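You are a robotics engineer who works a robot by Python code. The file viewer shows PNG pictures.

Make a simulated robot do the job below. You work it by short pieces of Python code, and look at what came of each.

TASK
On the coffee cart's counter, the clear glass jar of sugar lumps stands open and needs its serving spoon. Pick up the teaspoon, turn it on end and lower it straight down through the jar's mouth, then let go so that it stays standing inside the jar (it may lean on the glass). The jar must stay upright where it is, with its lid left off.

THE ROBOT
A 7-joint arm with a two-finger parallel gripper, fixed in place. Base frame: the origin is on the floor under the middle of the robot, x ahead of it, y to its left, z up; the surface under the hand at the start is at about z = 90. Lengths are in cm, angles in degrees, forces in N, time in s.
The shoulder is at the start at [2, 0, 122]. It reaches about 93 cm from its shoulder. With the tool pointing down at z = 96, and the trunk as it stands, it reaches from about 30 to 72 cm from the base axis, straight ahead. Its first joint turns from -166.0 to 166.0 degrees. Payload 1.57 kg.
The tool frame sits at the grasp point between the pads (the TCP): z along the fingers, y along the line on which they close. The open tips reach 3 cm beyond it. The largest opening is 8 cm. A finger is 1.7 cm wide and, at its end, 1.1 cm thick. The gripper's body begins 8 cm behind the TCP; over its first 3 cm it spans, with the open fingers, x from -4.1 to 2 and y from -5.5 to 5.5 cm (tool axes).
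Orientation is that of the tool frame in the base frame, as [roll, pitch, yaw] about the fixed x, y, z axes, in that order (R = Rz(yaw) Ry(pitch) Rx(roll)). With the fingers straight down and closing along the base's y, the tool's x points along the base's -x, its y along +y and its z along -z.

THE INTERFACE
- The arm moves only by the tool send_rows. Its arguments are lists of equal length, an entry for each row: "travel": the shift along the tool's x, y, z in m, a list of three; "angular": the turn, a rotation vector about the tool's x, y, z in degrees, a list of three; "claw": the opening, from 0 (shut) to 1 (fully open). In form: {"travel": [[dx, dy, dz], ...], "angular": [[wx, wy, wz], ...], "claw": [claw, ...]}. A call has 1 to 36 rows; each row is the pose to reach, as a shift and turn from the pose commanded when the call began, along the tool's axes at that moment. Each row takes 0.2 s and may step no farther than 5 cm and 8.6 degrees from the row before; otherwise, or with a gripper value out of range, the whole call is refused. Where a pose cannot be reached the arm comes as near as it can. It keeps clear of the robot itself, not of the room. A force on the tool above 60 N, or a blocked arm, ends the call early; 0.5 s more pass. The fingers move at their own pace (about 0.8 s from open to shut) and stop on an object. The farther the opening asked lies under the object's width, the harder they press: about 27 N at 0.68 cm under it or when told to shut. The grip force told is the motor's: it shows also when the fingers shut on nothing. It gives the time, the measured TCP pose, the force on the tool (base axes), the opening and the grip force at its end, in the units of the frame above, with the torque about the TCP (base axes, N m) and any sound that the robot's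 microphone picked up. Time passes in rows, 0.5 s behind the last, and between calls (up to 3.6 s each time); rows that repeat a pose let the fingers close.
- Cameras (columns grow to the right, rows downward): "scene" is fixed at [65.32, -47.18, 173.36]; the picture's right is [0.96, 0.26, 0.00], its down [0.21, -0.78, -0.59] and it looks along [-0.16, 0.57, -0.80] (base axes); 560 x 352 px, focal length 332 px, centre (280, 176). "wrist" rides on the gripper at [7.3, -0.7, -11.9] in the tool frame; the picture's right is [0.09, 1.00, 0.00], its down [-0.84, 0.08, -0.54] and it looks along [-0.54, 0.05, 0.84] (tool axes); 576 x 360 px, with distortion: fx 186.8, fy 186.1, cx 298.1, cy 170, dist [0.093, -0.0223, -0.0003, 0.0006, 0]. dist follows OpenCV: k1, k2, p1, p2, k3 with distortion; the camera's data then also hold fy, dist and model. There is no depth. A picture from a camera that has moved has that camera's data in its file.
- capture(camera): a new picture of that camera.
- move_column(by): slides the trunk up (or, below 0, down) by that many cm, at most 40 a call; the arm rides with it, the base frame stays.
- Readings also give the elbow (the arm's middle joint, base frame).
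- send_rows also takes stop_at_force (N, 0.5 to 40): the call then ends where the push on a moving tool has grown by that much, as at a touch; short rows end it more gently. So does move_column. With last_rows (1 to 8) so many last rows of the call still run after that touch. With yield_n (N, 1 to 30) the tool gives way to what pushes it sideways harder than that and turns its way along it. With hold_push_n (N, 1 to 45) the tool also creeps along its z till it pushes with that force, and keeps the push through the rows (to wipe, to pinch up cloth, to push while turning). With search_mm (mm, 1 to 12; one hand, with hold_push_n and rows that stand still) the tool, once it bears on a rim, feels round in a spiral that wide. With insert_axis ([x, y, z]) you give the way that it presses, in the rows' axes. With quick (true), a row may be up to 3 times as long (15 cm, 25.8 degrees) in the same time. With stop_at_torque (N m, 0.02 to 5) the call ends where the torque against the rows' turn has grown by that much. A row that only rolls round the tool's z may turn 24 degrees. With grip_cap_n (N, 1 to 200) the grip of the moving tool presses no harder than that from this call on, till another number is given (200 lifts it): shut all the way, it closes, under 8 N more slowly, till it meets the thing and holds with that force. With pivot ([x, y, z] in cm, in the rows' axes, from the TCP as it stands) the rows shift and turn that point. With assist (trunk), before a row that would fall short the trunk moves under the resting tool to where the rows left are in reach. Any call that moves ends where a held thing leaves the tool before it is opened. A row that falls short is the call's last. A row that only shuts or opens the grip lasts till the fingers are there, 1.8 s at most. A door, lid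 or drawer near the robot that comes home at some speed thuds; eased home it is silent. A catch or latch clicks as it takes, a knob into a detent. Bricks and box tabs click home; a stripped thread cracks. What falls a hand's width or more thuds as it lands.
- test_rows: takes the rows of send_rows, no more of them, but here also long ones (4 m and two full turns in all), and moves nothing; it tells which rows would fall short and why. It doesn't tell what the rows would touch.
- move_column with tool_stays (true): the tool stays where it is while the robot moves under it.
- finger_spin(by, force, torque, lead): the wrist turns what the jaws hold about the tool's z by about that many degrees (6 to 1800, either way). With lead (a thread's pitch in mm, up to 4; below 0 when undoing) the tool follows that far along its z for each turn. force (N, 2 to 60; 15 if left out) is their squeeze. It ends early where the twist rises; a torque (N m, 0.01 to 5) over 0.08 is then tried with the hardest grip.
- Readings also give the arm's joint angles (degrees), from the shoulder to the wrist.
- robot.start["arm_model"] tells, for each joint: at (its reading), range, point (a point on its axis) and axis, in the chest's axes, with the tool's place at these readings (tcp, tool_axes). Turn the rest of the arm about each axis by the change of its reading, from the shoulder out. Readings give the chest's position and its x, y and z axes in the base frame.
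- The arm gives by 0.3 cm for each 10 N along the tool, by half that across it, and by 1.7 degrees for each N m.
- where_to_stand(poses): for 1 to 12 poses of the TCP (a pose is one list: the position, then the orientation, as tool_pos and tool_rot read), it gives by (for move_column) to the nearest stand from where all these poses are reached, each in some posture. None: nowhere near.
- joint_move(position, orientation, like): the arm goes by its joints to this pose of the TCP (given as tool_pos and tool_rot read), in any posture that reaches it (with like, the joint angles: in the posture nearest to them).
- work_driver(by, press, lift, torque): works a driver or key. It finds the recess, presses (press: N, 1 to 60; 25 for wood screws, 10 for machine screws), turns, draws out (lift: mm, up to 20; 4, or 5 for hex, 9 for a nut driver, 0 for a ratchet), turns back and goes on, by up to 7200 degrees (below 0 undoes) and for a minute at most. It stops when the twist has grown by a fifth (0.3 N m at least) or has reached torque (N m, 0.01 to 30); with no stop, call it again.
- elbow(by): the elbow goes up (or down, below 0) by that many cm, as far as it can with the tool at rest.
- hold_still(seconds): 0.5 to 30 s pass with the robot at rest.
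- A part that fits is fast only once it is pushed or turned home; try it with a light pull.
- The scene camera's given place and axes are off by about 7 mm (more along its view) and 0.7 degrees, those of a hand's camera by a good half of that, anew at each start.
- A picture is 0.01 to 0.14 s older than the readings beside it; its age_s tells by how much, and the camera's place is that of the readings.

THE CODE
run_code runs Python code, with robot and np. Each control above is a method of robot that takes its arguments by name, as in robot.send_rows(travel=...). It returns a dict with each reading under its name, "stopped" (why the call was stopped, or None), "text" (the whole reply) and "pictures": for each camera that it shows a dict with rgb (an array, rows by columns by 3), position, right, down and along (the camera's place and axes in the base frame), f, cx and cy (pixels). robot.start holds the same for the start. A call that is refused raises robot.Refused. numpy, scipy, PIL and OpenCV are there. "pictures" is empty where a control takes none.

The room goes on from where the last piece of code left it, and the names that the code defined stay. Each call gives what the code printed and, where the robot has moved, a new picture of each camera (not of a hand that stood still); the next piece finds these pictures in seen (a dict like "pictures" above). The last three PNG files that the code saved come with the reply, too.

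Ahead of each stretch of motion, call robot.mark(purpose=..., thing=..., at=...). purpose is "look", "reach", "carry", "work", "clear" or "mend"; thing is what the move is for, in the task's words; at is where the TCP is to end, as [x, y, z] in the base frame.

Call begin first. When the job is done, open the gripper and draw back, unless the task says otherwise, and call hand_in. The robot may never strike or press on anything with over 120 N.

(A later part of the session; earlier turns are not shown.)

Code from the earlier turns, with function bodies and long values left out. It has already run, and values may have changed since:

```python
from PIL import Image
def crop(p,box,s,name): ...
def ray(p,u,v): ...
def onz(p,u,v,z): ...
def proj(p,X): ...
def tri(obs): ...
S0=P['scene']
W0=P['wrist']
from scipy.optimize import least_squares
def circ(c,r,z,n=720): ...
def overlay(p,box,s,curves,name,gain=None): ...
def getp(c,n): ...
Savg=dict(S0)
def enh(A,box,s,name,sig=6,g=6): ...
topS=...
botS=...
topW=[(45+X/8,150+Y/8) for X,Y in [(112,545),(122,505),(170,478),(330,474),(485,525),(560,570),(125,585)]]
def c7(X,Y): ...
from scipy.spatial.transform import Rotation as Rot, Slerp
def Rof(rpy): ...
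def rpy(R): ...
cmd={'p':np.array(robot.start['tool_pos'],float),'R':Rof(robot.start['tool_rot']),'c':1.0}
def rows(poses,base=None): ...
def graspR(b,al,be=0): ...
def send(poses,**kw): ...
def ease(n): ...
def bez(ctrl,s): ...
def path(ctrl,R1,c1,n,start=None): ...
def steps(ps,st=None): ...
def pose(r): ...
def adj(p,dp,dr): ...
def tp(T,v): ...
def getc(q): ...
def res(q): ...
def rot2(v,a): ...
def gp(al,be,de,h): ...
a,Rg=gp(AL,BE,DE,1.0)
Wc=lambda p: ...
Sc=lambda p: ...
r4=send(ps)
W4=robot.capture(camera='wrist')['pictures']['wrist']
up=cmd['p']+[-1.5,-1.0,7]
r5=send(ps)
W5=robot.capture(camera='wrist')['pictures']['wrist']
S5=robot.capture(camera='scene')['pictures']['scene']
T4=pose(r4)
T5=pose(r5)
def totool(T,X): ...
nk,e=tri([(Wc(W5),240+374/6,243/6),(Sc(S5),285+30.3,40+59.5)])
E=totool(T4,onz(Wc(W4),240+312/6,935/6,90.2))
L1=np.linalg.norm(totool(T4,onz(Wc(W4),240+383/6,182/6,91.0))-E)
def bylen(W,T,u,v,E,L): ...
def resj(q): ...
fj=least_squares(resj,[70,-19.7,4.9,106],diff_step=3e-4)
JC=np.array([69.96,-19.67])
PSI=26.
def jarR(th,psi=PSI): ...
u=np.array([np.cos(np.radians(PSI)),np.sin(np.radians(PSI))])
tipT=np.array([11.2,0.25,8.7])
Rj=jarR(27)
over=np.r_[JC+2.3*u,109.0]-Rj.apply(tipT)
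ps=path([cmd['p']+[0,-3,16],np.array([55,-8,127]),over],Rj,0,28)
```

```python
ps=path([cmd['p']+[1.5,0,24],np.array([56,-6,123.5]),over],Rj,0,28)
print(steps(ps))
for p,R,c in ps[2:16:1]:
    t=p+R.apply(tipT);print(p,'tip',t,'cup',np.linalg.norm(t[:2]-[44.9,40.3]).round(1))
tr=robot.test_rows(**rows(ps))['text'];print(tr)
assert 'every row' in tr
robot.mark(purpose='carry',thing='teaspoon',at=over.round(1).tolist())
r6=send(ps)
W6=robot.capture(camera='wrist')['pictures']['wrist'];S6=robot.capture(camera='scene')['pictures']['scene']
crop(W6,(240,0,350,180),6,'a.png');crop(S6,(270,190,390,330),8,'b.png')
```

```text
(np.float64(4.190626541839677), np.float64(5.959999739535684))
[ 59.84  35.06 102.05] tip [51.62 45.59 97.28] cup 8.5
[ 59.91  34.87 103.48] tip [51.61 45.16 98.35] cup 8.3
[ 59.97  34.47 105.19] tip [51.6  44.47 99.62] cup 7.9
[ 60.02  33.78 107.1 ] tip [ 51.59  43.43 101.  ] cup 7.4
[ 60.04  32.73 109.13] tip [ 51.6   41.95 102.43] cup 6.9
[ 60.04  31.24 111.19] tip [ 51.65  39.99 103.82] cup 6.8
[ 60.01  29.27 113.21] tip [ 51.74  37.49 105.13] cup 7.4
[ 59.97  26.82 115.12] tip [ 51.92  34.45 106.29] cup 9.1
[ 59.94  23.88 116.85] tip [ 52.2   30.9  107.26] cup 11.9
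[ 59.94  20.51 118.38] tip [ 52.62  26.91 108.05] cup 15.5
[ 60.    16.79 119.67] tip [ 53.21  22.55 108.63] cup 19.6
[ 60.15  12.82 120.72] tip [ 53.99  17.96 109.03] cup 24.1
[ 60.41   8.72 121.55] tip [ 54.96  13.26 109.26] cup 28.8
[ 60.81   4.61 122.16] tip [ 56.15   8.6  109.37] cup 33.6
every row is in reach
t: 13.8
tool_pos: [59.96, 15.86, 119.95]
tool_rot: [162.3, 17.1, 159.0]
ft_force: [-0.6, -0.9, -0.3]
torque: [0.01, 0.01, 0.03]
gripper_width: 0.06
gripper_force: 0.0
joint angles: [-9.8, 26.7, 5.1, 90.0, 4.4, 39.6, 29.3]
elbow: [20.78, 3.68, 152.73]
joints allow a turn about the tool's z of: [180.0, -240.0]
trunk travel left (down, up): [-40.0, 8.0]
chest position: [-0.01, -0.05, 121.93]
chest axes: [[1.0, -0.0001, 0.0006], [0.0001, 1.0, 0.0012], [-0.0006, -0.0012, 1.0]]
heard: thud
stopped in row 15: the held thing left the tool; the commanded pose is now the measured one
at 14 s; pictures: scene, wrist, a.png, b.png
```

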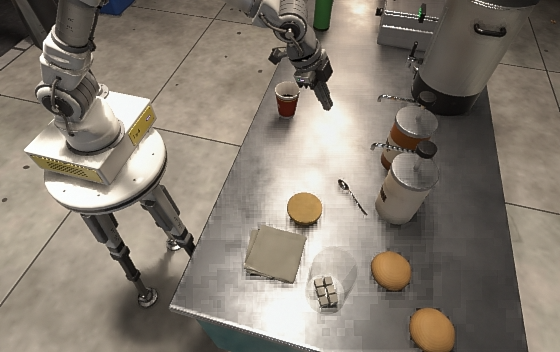

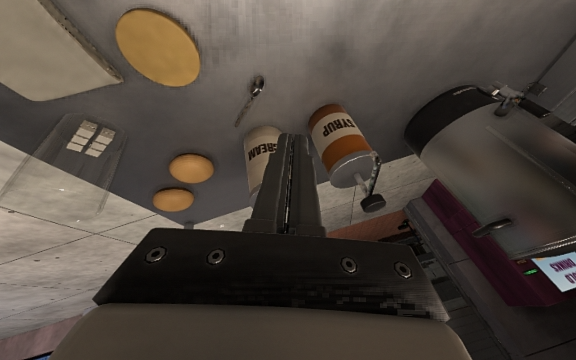

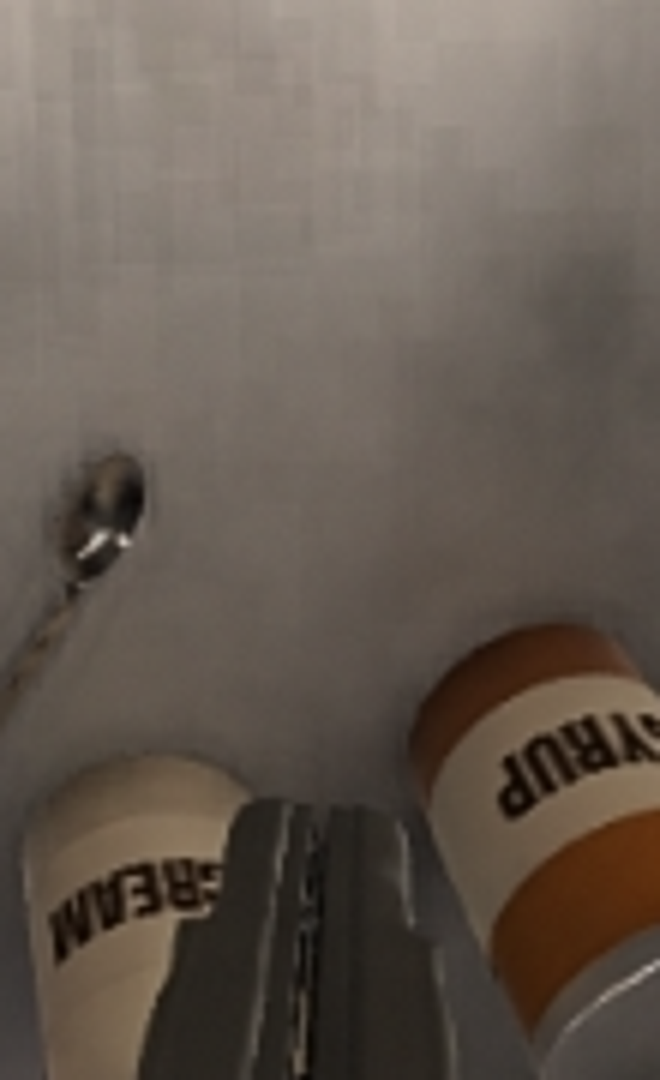

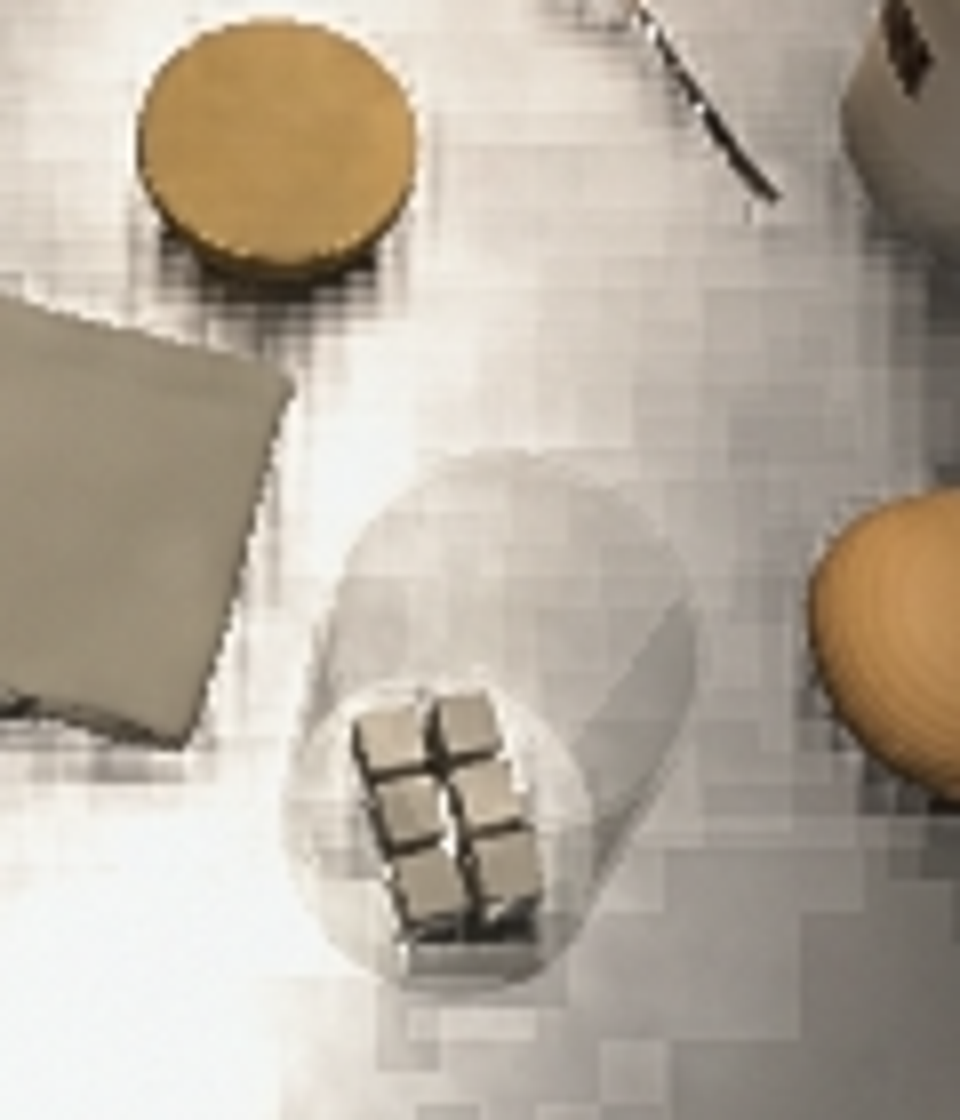

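```python
T6=pose(r6)
cs=[robot.capture(camera='scene')['pictures']['scene'] for i in range(4)];cw=[robot.capture(camera='wrist')['pictures']['wrist'] for i in range(4)]
S6=dict(cs[-1]);S6['rgb']=np.mean([c['rgb'] for c in cs],0).round().astype(np.uint8)
W6=dict(cw[-1]);W6['rgb']=np.mean([c['rgb'] for c in cw],0).round().astype(np.uint8)
crop(S6,(325,168,385,228),16,'a.png');crop(W6,(215,65,285,135),14,'b.png')
d=np.abs(S6['rgb'].astype(int)-Savg['rgb'].astype(int)).sum(2)
Image.fromarray(np.clip(d*2,0,255).astype(np.uint8)).resize((1120,704)).save('c.png')
```

```text
at 14 s; pictures: a.png, b.png, c.png
```

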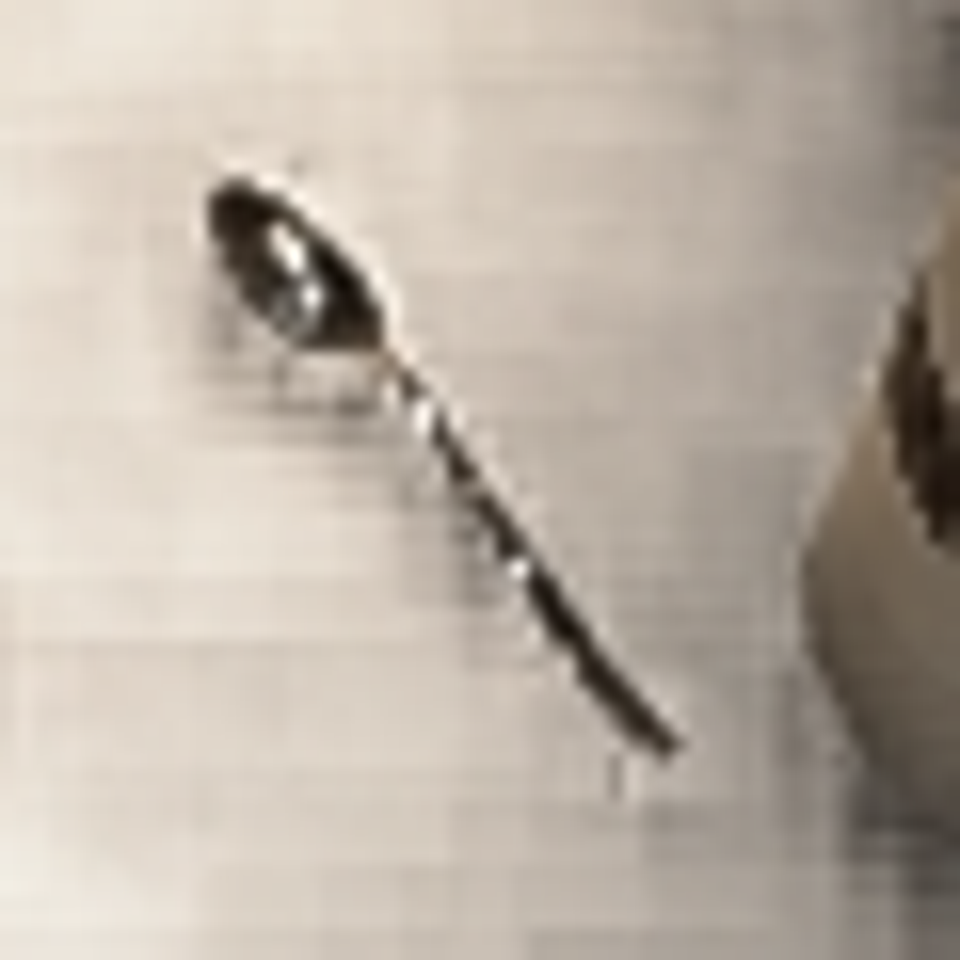

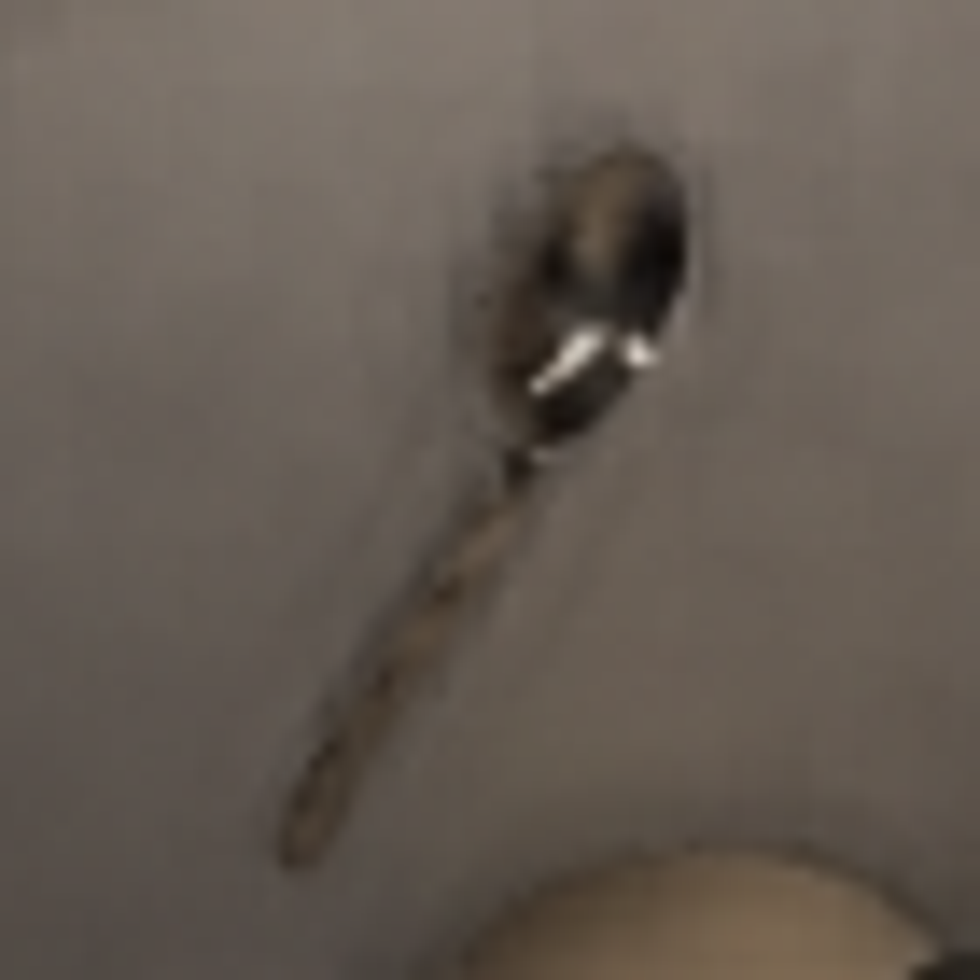

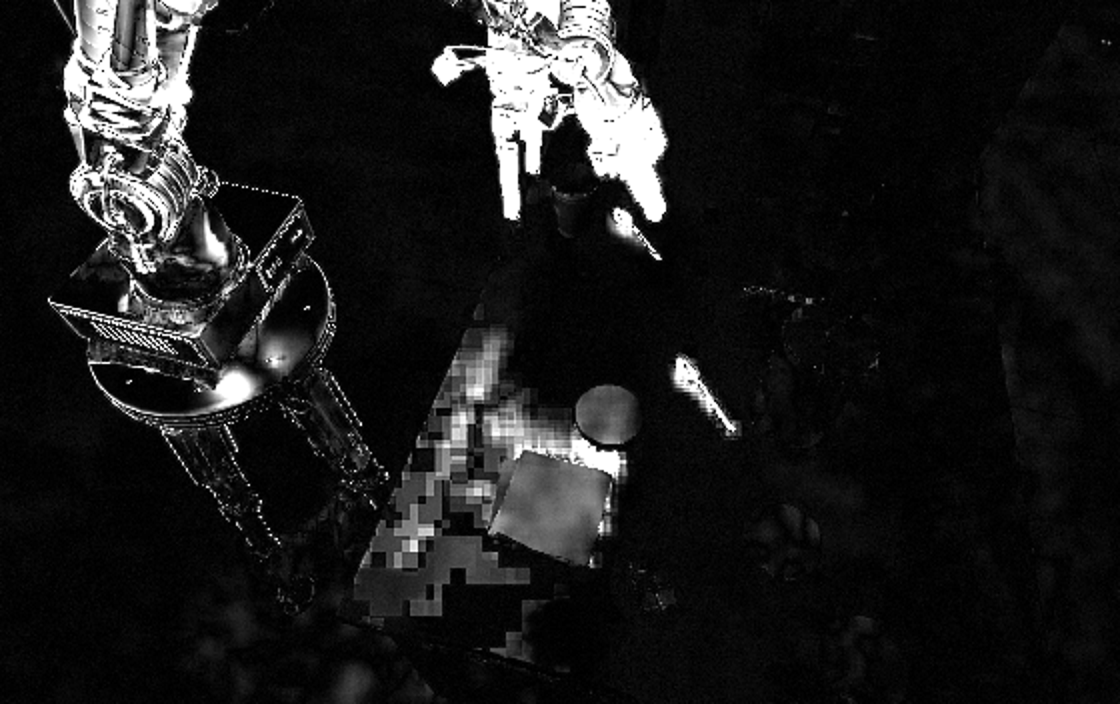

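```python
sp={}
for n,a,b in [('tip',(215,185),(640,148)),('neck',(388,358),(522,455)),('end',(675,752),(293,870))]:
    X,e=tri([(Sc(S6),325+a[0]/16,168+a[1]/16),(Wc(W6),215+b[0]/14,65+b[1]/14)]);sp[n]=X;print(n,X,e)
print(np.linalg.norm(sp['tip']-sp['end']))
print('orange head',tri([(Sc(S6),360+470/7,70+200/7),(Wc(W6),373,202.5)]))
print('orange nozzle',tri([(Sc(S6),360+133/7,70+218/7),(Wc(W6),372,154)]))
crop(W6,(225,90,405,225),6,'a.png');crop(W6,(0,90,160,240),7,'b.png')
```

```text
tip [67.71 15.23 90.55] [0.05, 0.05]
neck [71.42 12.06 90.56] [0.01, 0.01]
end [77.69  5.5  89.75] [0.03, 0.03]
13.961135340651923
orange head (array([ 85.28,  28.31, 115.4 ]), [0.15, 0.15])
orange nozzle (array([ 73.62,  27.95, 112.29]), [0.06, 0.06])
at 14 s; pictures: a.png, b.png
```

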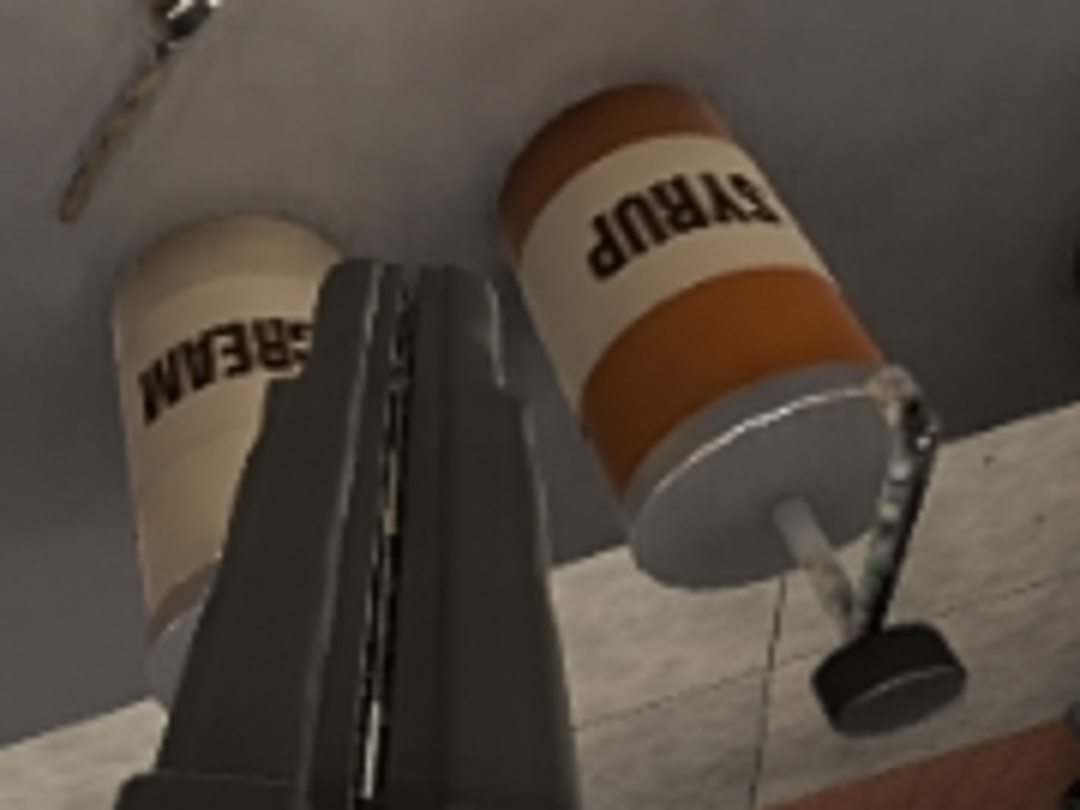

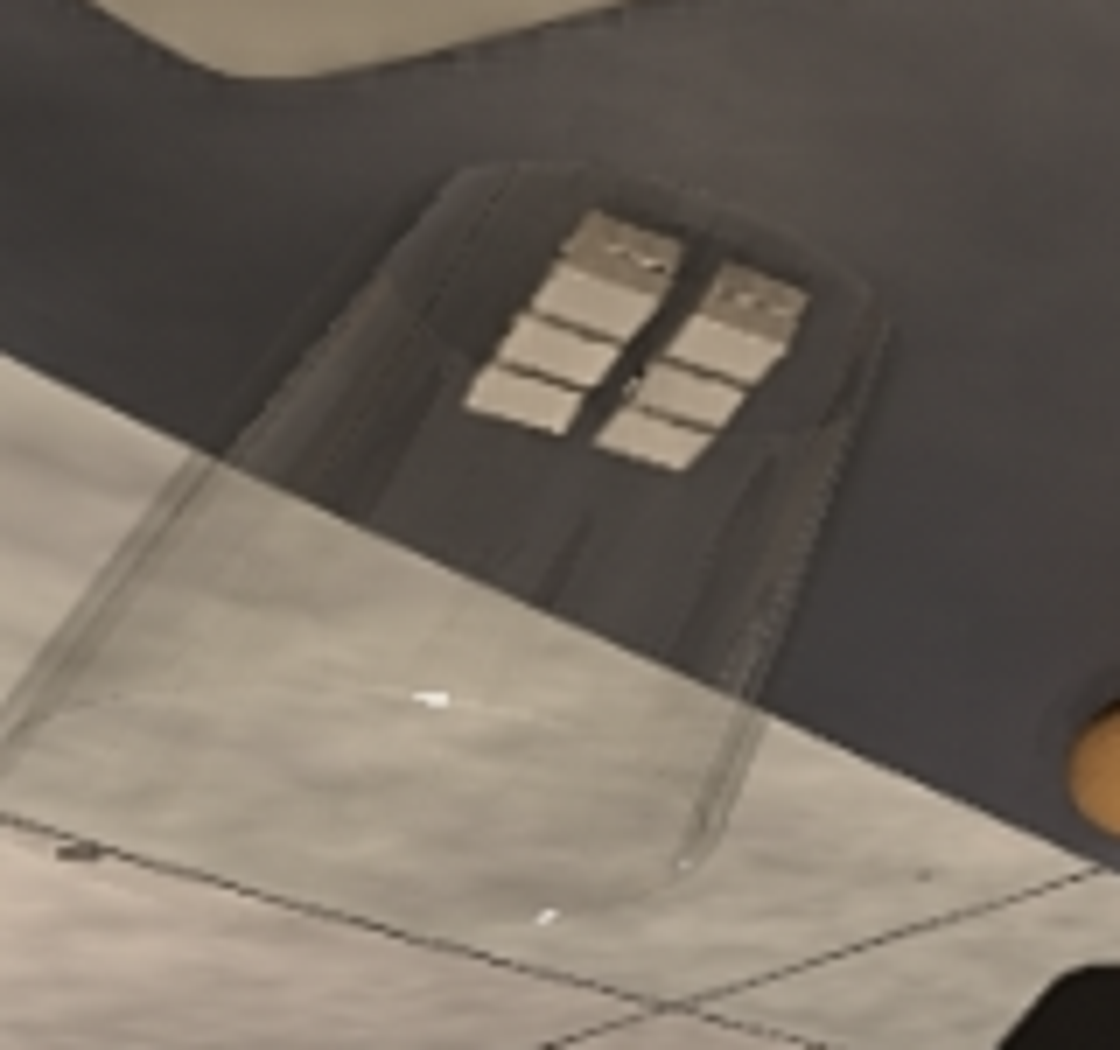

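```python
nz=onz(Sc(S6),360+85/7,70+558/7,112.3);print('cream nozzle',nz, 'head',onz(Sc(S6),360+468/7,70+555/7,115.4))
def boxpts(x,y,z,st=0.8):
    g=[np.linspace(a,b,max(2,int((b-a)/st)+1)) for a,b in (x,y,z)]
    return np.array(np.meshgrid(*g)).reshape(3,-1).T
def sph(c,r,n=150):
    i=np.arange(n)+.5;ph=np.arccos(1-2*i/n);th=np.pi*(1+5**.5)*i
    return np.array(c)+r*np.stack([np.cos(th)*np.sin(ph),np.sin(th)*np.sin(ph),np.cos(ph)],1)
BODY=np.vstack([boxpts((-4.1,2),(-5.5,5.5),(-13.5,-8)),np.vstack([circ((0,0),3.6,z,24) for z in np.arange(-20,-12.9,1)]),sph((0,0,-22.5),5,300),sph((7.6,-.7,-13),2.6)])
def hand(c):
    w=c*4
    return np.vstack([BODY,boxpts((-.85,.85),(-w-1.1,w+1.1),(0,3),.4),boxpts((-1.05,1.05),(-w-1.9,w+1.9),(-6.5,0),.4),boxpts((-1.5,1.5),(-w-2.4,w+2.4),(-8,-6.5),.5)])
def dseg(X,a,b):
    a=np.array(a,float);b=np.array(b,float);t=np.clip((X-a)@(b-a)/((b-a)@(b-a)),0,1);return np.linalg.norm(X-a-t[:,None]*(b-a),axis=1)
def dcyl(X,c,r,zt):
    dr=np.linalg.norm(X[:,:2]-c,axis=1)-r;dz=X[:,2]-zt
    return np.where((dr<0)&(dz<0),np.maximum(dr,dz),np.hypot(np.maximum(dr,0),np.maximum(dz,0)))
def dtube(X,c,r,t,zt):
    dr=np.abs(np.linalg.norm(X[:,:2]-c,axis=1)-r)-t;dz=X[:,2]-zt
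    return np.where((dr<0)&(dz<0),np.maximum(dr,dz),np.hypot(np.maximum(dr,0),np.maximum(dz,0)))
def clear(ps,extra=None):
    out={}
    for i,(p,R,c) in enumerate(ps):
        H=hand(max(c,0.09))
        if extra is not None: H=np.vstack([H,extra])
        X=p+R.apply(H);d={}
        for nm,y in (('cream',nz[1]),('syrup',28.0)):
            d[nm+'_noz']=min(dseg(X,(73.6,y,112.3),(74.2,y,114.2)).min(),dseg(X,(74.2,y,114.2),(85,y,114)).min())-.5
            d[nm]=min(dcyl(X,(85.2,y+.3),5.6,107.5).min(),dcyl(X,(85.2,y+.3),2.4,116.5).min())
        d['cup']=dcyl(X,(44.9,40.3),4.3,100.6).min();d['jar']=dtube(X,JC,4.75,.2,106).min();d['lid']=dcyl(X,(59.8,2.3),5.1,92).min()
        d['napk']=dcyl(X,(55.7,-13),9,93.3).min();d['table_body']=(p+R.apply(BODY))[:,2].min()-90
        for k,v in d.items():
            if k not in out or v<out[k][0]: out[k]=(round(float(v),1),i)
    return {k:v for k,v in out.items() if v[0]<8}
b2=(sp['tip']-sp['end'])[:2];b2/=np.linalg.norm(b2);print(b2,np.degrees(np.arctan2(b2[1],b2[0])))
NECK=np.array([71.3,11.9,90.0])
Rn=graspR(b2,-20,0)
gN=NECK-np.r_[b2*0.8,0]-Rn.apply([.8,0,3])   # low (front) corner 0.8 cm behind the bowl
hov=gN+[0,0,1.2]-2.5*Rn.apply([0,0,1])
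ps=path([cmd['p']+[0,0,-10],hov+[-5,2,5],hov],Rn,0.3,14)
print(gN,hov,steps(ps),clear(ps),clear([(gN,Rn,.3)]))
# later poses
b3=rot2(np.array([1.,0]),105);G3=np.array([57,17,90.])
Rp=graspR(b3,-20,0);gP=G3+np.r_[b3*4.2,0]-Rp.apply([.8,0,3])
Rs=graspR(b3,55,0);gS=G3-Rs.apply([-.8,0,3])
Rj2=jarR(55)
seq=[(hov,Rn,.3),(gN,Rn,.3),(gN+[0,0,2],Rn,0),(gP+[0,0,2],Rp,0),(gP,Rp,0),(gP+[0,0,2],Rp,.3),(gS+[0,0,2],Rs,.3),(gS,Rs,.3),(gS+[0,0,15],Rs,0),(np.array([70.5,-19.4,121.]),Rj2,0),(np.array([70.5,-19.4,103.]),Rj2,0)]
print(robot.test_rows(**rows(seq))['text']);print(clear(seq))
```

```text
cream nozzle [ 73.56   9.82 112.3 ] head [ 85.34  10.37 115.4 ]
[-0.72  0.7 ] 135.72669593093158
[71.68 11.53 93.09] [71.06 12.13 96.64] (np.float64(3.065516216537837), np.float64(3.7258040304455324)) {'cream_noz': (4.0, 13), 'cream': (5.2, 13), 'lid': (7.7, 11)} {'cream_noz': (4.9, 0), 'cream': (4.4, 0), 'lid': (6.8, 0)}
every row is in reach
{'cream_noz': (4.0, 0), 'cream': (4.4, 2), 'cup': (4.2, 4), 'jar': (0.8, 10), 'lid': (1.6, 7), 'napk': (5.8, 7), 'table_body': (3.6, 7)}
at 14 s; pictures: scene, wrist
```

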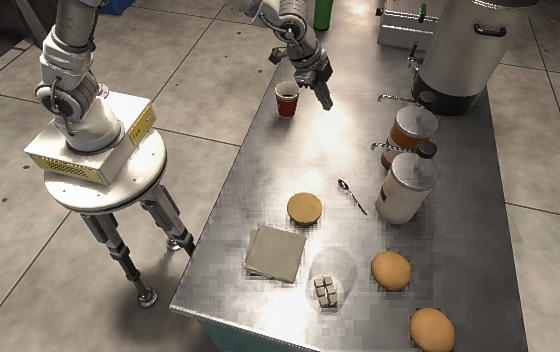

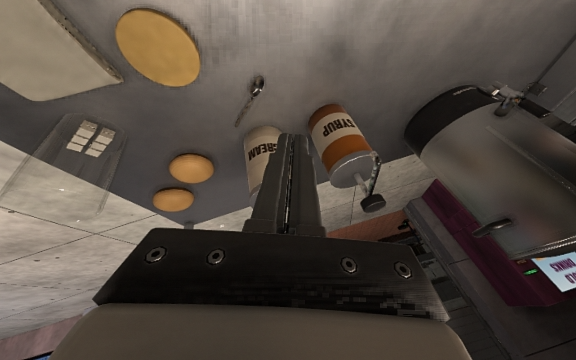

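```python
robot.mark(purpose='mend',thing='teaspoon',at=hov.round(1).tolist())
r7=send(ps)
W7=robot.capture(camera='wrist')['pictures']['wrist'];S7=robot.capture(camera='scene')['pictures']['scene']
crop(W7,(235,60,355,240),6,'a.png');crop(S7,(310,90,430,230),7,'b.png')
```

```text
t: 17.1
tool_pos: [71.02, 12.36, 96.63]
tool_rot: [-179.7, 19.8, 136.0]
ft_force: [0.3, -0.3, -0.1]
torque: [0.01, -0.02, 0.0]
gripper_width: 2.26
gripper_force: 0.0
joint angles: [-22.3, 69.9, -16.3, 50.8, -2.8, 50.6, 63.6]
elbow: [34.82, 12.68, 131.16]
joints allow a turn about the tool's z of: [120.0, -260.0]
trunk travel left (down, up): [-40.0, 8.0]
chest position: [-0.05, 0.05, 122.0]
chest axes: [[1.0, 0.0, 0.0], [0.0, 1.0, 0.0001], [0.0, -0.0001, 1.0]]
at 17 s; pictures: scene, wrist, a.png, b.png
```

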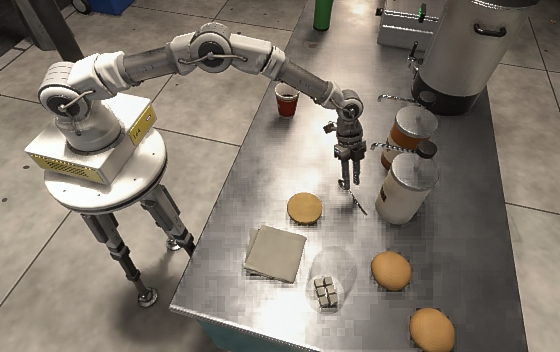

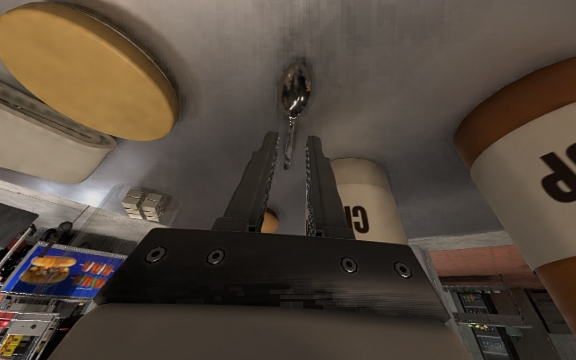

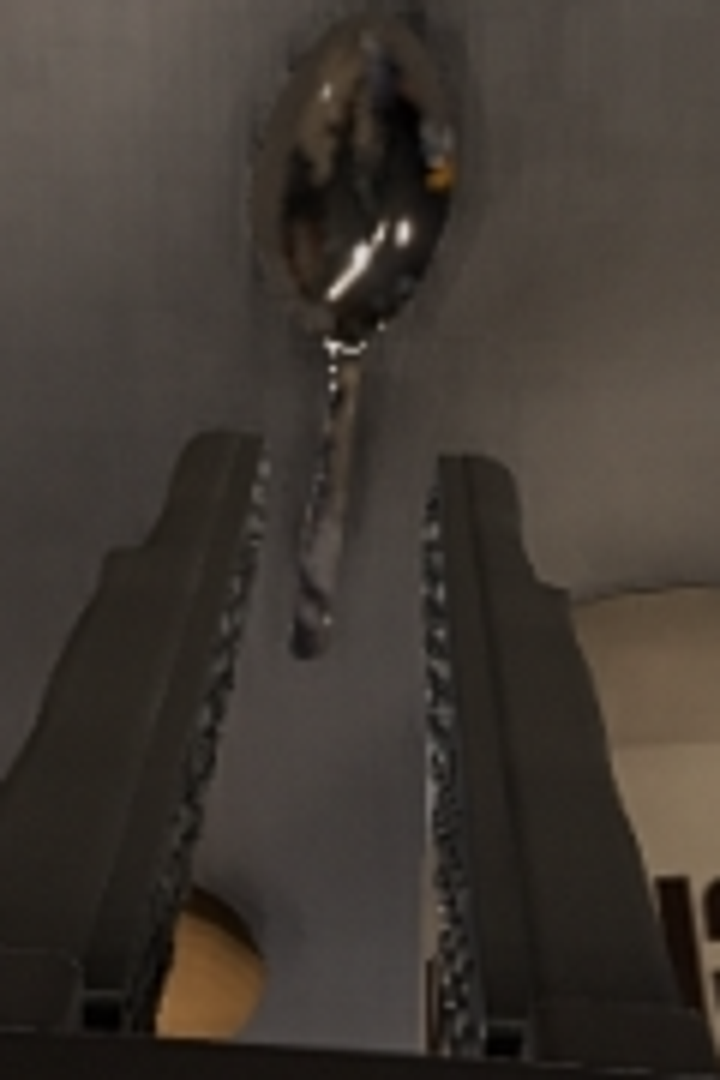

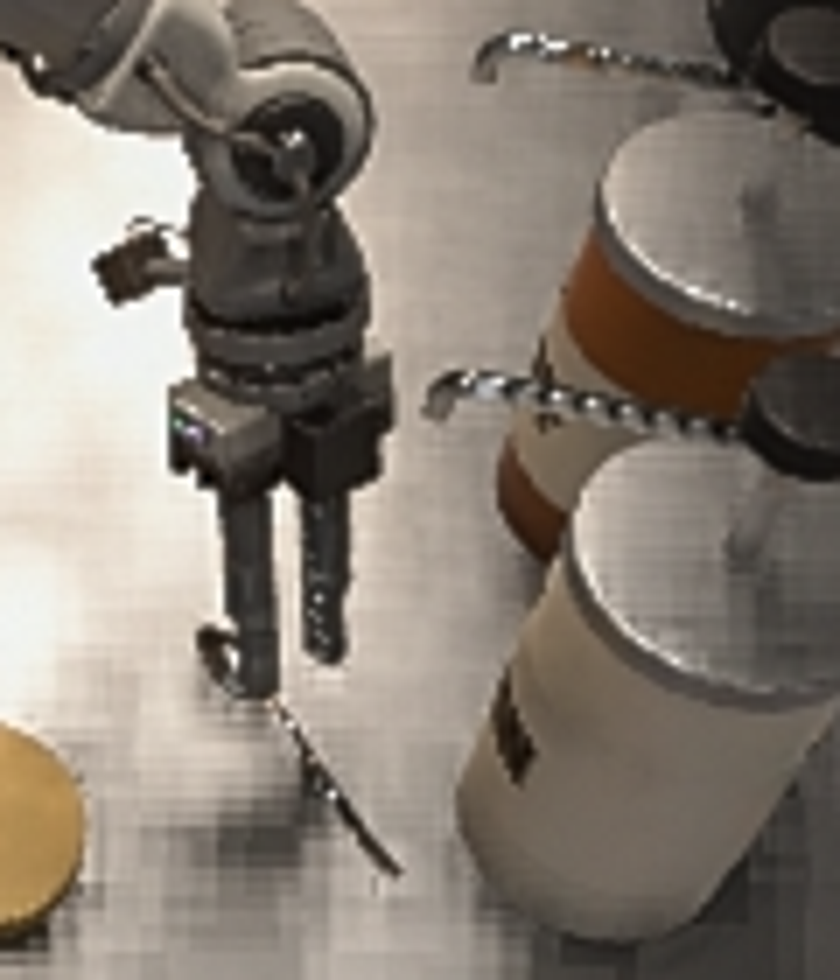

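```python
T7=pose(r7)
nk,e=tri([(Wc(W7),235+346/6,60+345/6),(Sc(S6),325+388/16,168+358/16),(Wc(W6),215+522/14,65+455/14)]);print(nk,e)
en,e=tri([(Wc(W7),235+308/6,60+658/6),(Sc(S6),325+675/16,168+752/16),(Wc(W6),215+293/14,65+870/14)]);print(en,e)
tp_,e=tri([(Wc(W7),235+378/6,60+14/6),(Sc(S6),325+215/16,168+185/16),(Wc(W6),215+640/14,65+148/14)]);print(tp_,e)
nk2=onz(Wc(W7),235+346/6,60+345/6,90.9);en2=onz(Wc(W7),235+308/6,60+658/6,90.1);print(nk2,en2)
print('in tool',totool(T7,nk2),totool(T7,en2))
```

```text
[71.4  11.98 90.71] [0.08, 0.03, 0.1]
[77.65  5.43 89.96] [0.12, 0.07, 0.14]
[67.85 15.23 90.59] [0.29, 0.19, 0.11]
[71.34 12.   90.9 ] [77.65  5.41 90.1 ]
in tool [ 1.49 -0.01  5.55] [-6.82 -0.35  9.4 ]
at 17 s; pictures: none, as the robot has not moved
```

```python
b2=(nk2-en2)[:2];b2/=np.linalg.norm(b2)
Rn=graspR(b2,-20,0)
gN=np.array([71.35,11.97,90.12])-np.r_[b2*0.8,0]-Rn.apply([.8,0,3])
ps=path([gN+[0,0,1.8],gN+[0,0,0.5]],Rn,0.25,5)+[(gN+[0,0,d],Rn,.25) for d in (.3,.15,0,0)]
print(gN,clear(ps))
robot.mark(purpose='mend',thing='teaspoon',at=gN.round(1).tolist())
r8=send(ps,stop_at_force=3)
print('corner',tp(pose(r8),[.8,0,3]))
W8=robot.capture(camera='wrist')['pictures']['wrist'];crop(W8,(235,60,355,240),6,'a.png')
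if abs(r8['tool_pos'][2]-gN[2])<0.35:
    cmd['R']=Rn
    r9=send([(cmd['p'].copy(),Rn,c) for c in (0.17,0.09,0,0,0)])
    W9=robot.capture(camera='wrist')['pictures']['wrist'];crop(W9,(235,60,355,240),6,'b.png')
```

```text
[71.71 11.59 93.21] {'cream_noz': (4.0, 0), 'cream': (4.2, 3), 'syrup_noz': (7.7, 7), 'lid': (7.1, 8)}
t: 19.4
tool_pos: [71.79, 11.82, 93.12]
tool_rot: [-179.8, 19.8, 133.5]
ft_force: [-0.9, -0.5, 0.6]
torque: [-0.02, -0.01, 0.0]
gripper_width: 1.99
gripper_force: 0.0
joint angles: [-21.3, 75.6, -16.7, 44.9, -2.2, 51.6, 65.9]
elbow: [35.31, 11.92, 127.86]
joints allow a turn about the tool's z of: [120.0, -260.0]
trunk travel left (down, up): [-40.0, 8.0]
chest position: [-0.05, 0.06, 122.0]
chest axes: [[1.0, 0.0, 0.0], [0.0, 1.0, 0.0], [0.0, 0.0, 1.0]]
corner [71.96 11.62 90.03]
t: 21.1
tool_pos: [71.79, 11.82, 93.12]
tool_rot: [-179.8, 19.8, 133.5]
ft_force: [0.0, -0.4, 1.0]
mean force: [-0.07, 0.08, 0.19]
torque: [-0.02, 0.01, 0.0]
gripper_width: 0.45
gripper_force: 26.6
joint angles: [-21.3, 75.6, -16.7, 44.9, -2.2, 51.6, 65.9]
elbow: [35.31, 11.92, 127.86]
joints allow a turn about the tool's z of: [120.0, -260.0]
trunk travel left (down, up): [-40.0, 8.0]
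chest position: [-0.05, 0.06, 122.0]
chest axes: [[1.0, 0.0, 0.0], [0.0, 1.0, 0.0], [0.0, 0.0, 1.0]]
at 21 s; pictures: scene, wrist, a.png, b.png
```

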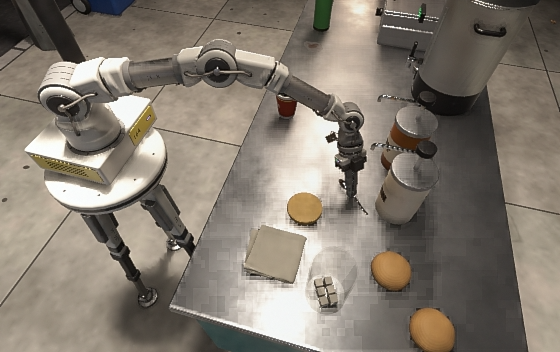

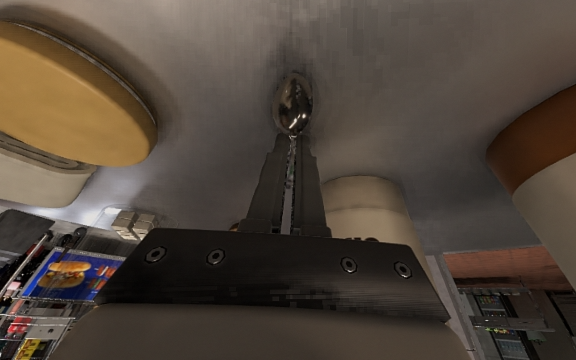

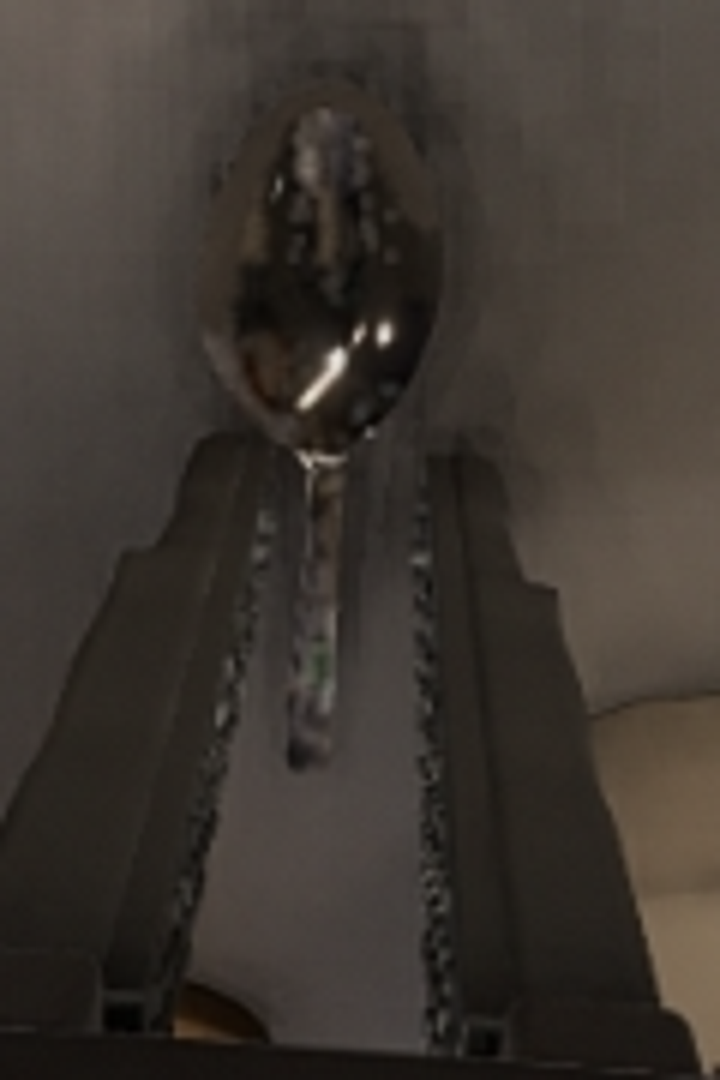

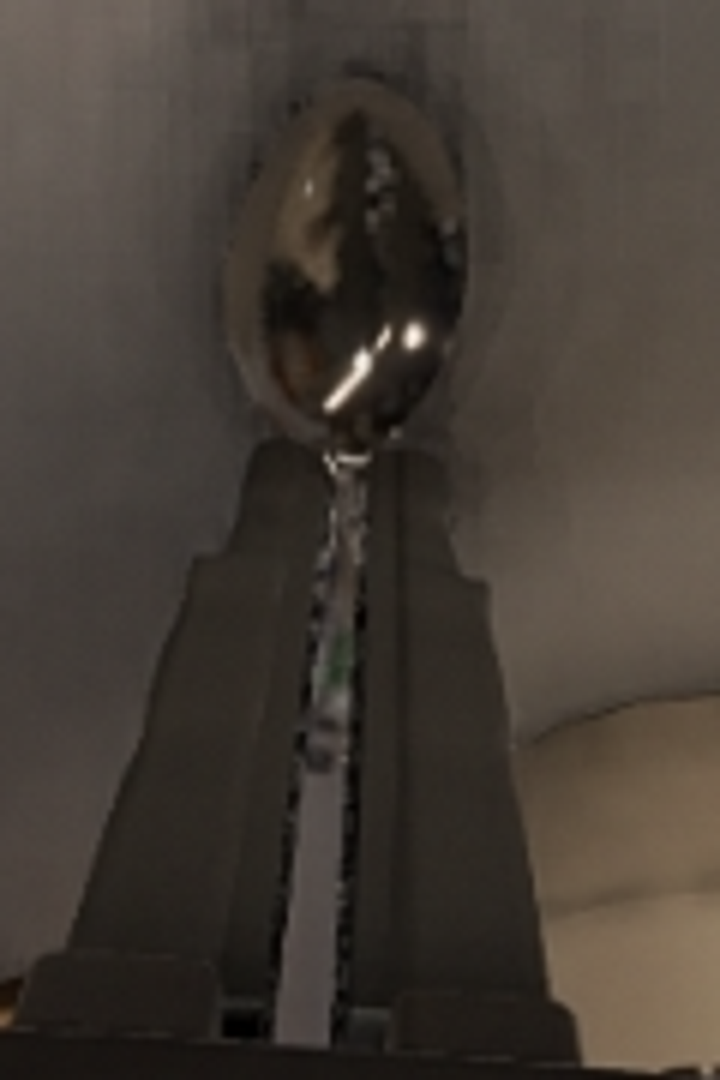

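```python
G3=np.array([58,18,90.]);b3=rot2(np.array([1.,0]),105)
Rp=graspR(b3,-20,0)
gP=np.r_[G3[:2]+b3*4.4,90.17]-Rp.apply([.8,0,3])
c0=cmd['p'].copy()
ps=path([c0+[0,0,2.6],gP+[0,0,2.8],gP+[0,0,0.05]],Rp,0,16)
spoonN=np.array([Rot.from_euler('y',20,degrees=True).apply([s,0,-.5])+[.8,0,3] for s in np.linspace(-8.4,5.4,15)])
print(gP,steps(ps),clear(ps,spoonN),robot.test_rows(**rows(ps))['text'])
print([ (p+R.apply(spoonN[0])).round(1).tolist() for p,R,c in ps[::3]])
robot.mark(purpose='mend',thing='teaspoon',at=gP.round(1).tolist())
r10=send(ps)
W10=robot.capture(camera='wrist')['pictures']['wrist'];S10=robot.capture(camera='scene')['pictures']['scene']
crop(W10,(235,60,355,240),6,'a.png');crop(S10,(270,100,370,200),9,'b.png')
```

```text
[56.79 22.52 93.26] (np.float64(2.6737004710567054), np.float64(2.803623916479299)) {'cream_noz': (4.9, 1), 'cream': (3.3, 0), 'syrup_noz': (7.2, 4), 'cup': (4.2, 15), 'lid': (5.5, 9)} every row is in reach
[[77.7, 5.3, 90.7], [76.4, 5.5, 91.6], [71.0, 8.1, 92.6], [63.7, 12.1, 92.4], [59.7, 14.0, 91.4], [59.0, 14.1, 90.7]]
t: 24.6
tool_pos: [56.78, 22.81, 93.17]
tool_rot: [-179.9, 19.9, 105.2]
ft_force: [0.1, -0.1, -0.2]
torque: [-0.02, -0.02, -0.02]
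gripper_width: 0.45
gripper_force: 27.1
joint angles: [-43.1, 65.9, -24.4, 69.9, 3.9, 52.4, 103.8]
elbow: [27.72, 22.31, 134.15]
joints allow a turn about the tool's z of: [90.0, -310.0]
trunk travel left (down, up): [-40.0, 8.0]
chest position: [-0.04, 0.06, 122.0]
chest axes: [[1.0, 0.0, -0.0001], [0.0, 1.0, 0.0], [0.0001, 0.0, 1.0]]
at 25 s; pictures: scene, wrist, a.png, b.png
```

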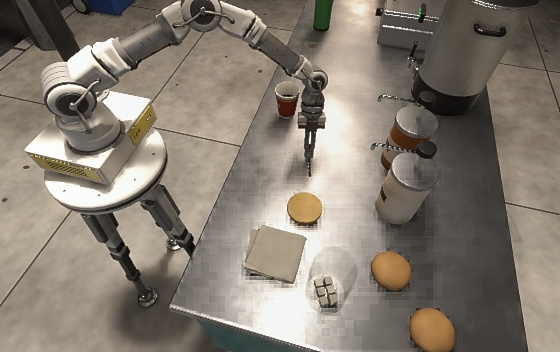

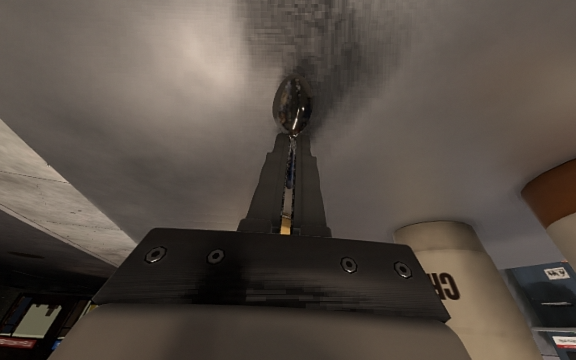

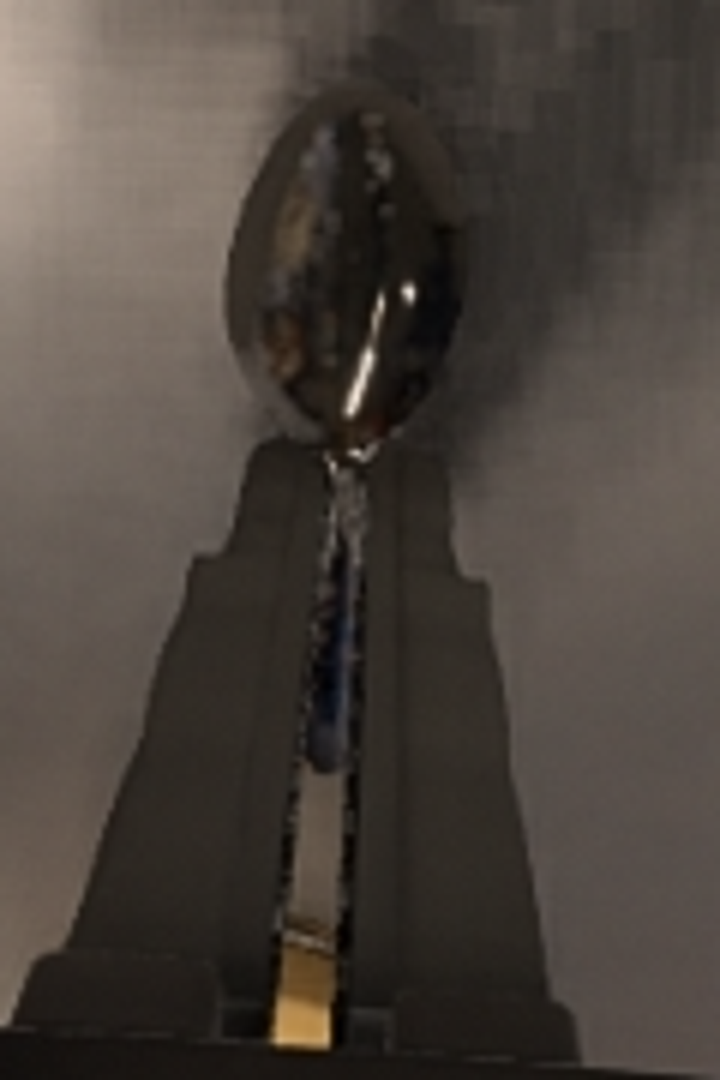

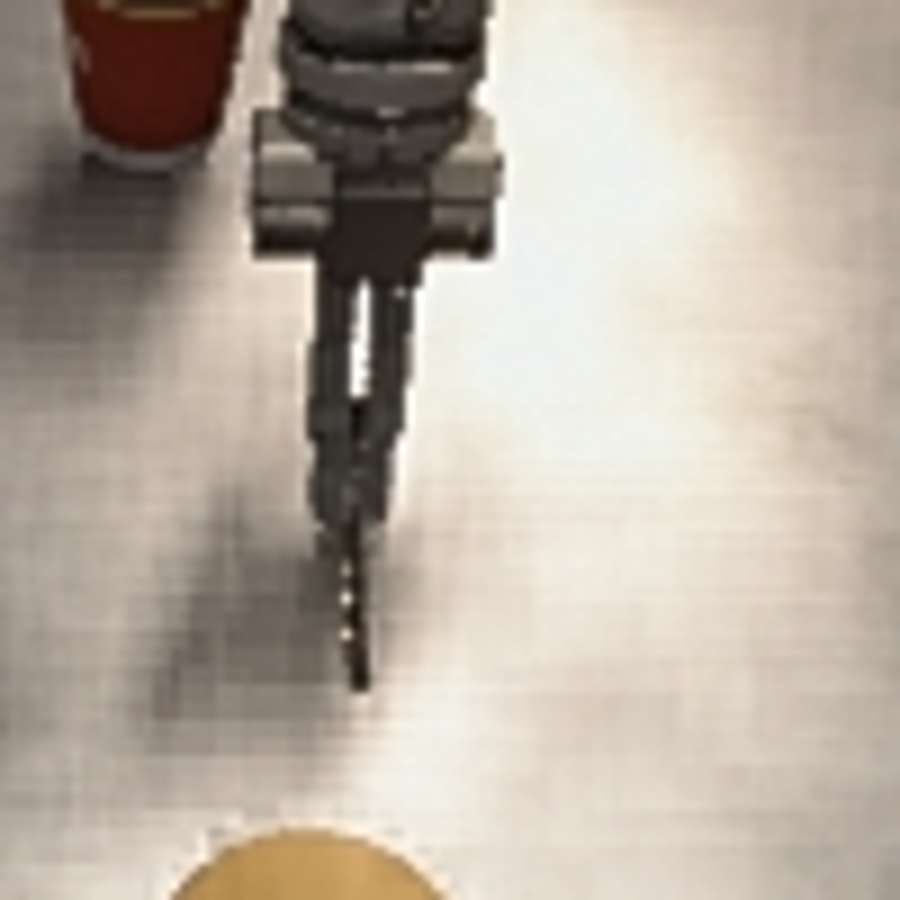

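```python
def sync(r,c=None):
    cmd.update(p=np.array(r['tool_pos'],float),R=Rof(r['tool_rot']))
    if c is not None: cmd['c']=c
T10=pose(r10)
J3=onz(Wc(W10),235+348/6,60+457/6,90.85);E3=onz(Wc(W10),235+325/6,60+772/6,90.15);P3=onz(Wc(W10),235+358/6,60+82/6,90.8)
print(J3,E3,P3,np.linalg.norm(P3-E3),onz(Sc(S10),270+359/9,100+690/9,90.1))
b3=(P3-E3)[:2];b3/=np.linalg.norm(b3);print(np.degrees(np.arctan2(b3[1],b3[0])))
def jarclear(p,R,c):
    X=p+R.apply(hand(c));return dtube(X,JC,4.75,.2,106).min()
for al in (55,60,63):
  for dj in (2.2,2.8,3.5,4.5):
    Rs=graspR(b3,al,0);gS=np.r_[J3[:2]-b3*dj,90.03]-Rs.apply([-.8,0,3])
    tT=totool((gS,Rs),P3);eT=totool((gS,Rs),E3)
    th=np.degrees(np.arctan2((tT-eT)[2],(tT-eT)[0]))+3
    R=jarR(th);p=np.r_[JC+2.7*u,90.6]-R.apply(tT)
    print(al,dj,round(th,1),'jar',round(jarclear(p,R,.09),2),round(jarclear(p,R,.2),2),'up1',round(jarclear(p+[0,0,1],R,.2),2),clear([(gS,Rs,.25)]))
```

```text
[56.7  23.16 90.85] [59.11 14.43 90.15] [55.29 27.65 90.8 ] 13.7702101995099 [58.93 14.32 90.1 ]
106.13171765202043
55 2.2 55.3 jar -0.2 -0.2 up1 -0.18 {'lid': (2.9, 0), 'table_body': (3.6, 0)}
55 2.8 55.3 jar -0.2 -0.18 up1 -0.15 {'lid': (2.5, 0), 'table_body': (3.6, 0)}
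55 3.5 55.3 jar -0.2 -0.18 up1 0.3 {'lid': (2.2, 0), 'table_body': (3.6, 0)}
55 4.5 55.3 jar 0.3 0.3 up1 0.47 {'lid': (1.7, 0), 'napk': (7.4, 0), 'table_body': (3.6, 0)}
60 2.2 60.3 jar -0.13 -0.17 up1 -0.05 {'lid': (1.8, 0), 'napk': (7.0, 0), 'table_body': (2.7, 0)}
60 2.8 60.3 jar 0.07 -0.18 up1 0.21 {'lid': (1.5, 0), 'napk': (6.8, 0), 'table_body': (2.7, 0)}
60 3.5 60.3 jar 0.26 -0.05 up1 0.47 {'lid': (1.2, 0), 'napk': (6.6, 0), 'table_body': (2.7, 0)}
60 4.5 60.3 jar 0.66 0.46 up1 0.46 {'lid': (0.7, 0), 'napk': (6.2, 0), 'table_body': (2.7, 0)}
63 2.2 63.3 jar 0.07 -0.1 up1 0.21 {'lid': (1.1, 0), 'napk': (5.7, 0), 'table_body': (2.1, 0)}
63 2.8 63.3 jar 0.37 0.06 up1 0.47 {'lid': (0.9, 0), 'napk': (5.5, 0), 'table_body': (2.1, 0)}
63 3.5 63.3 jar 0.59 0.33 up1 0.47 {'lid': (0.5, 0), 'napk': (5.3, 0), 'table_body': (2.1, 0)}
63 4.5 63.3 jar 0.66 0.46 up1 0.46 {'lid': (0.1, 0), 'napk': (5.1, 0), 'table_body': (2.1, 0)}
at 25 s; pictures: none, as the robot has not moved
```

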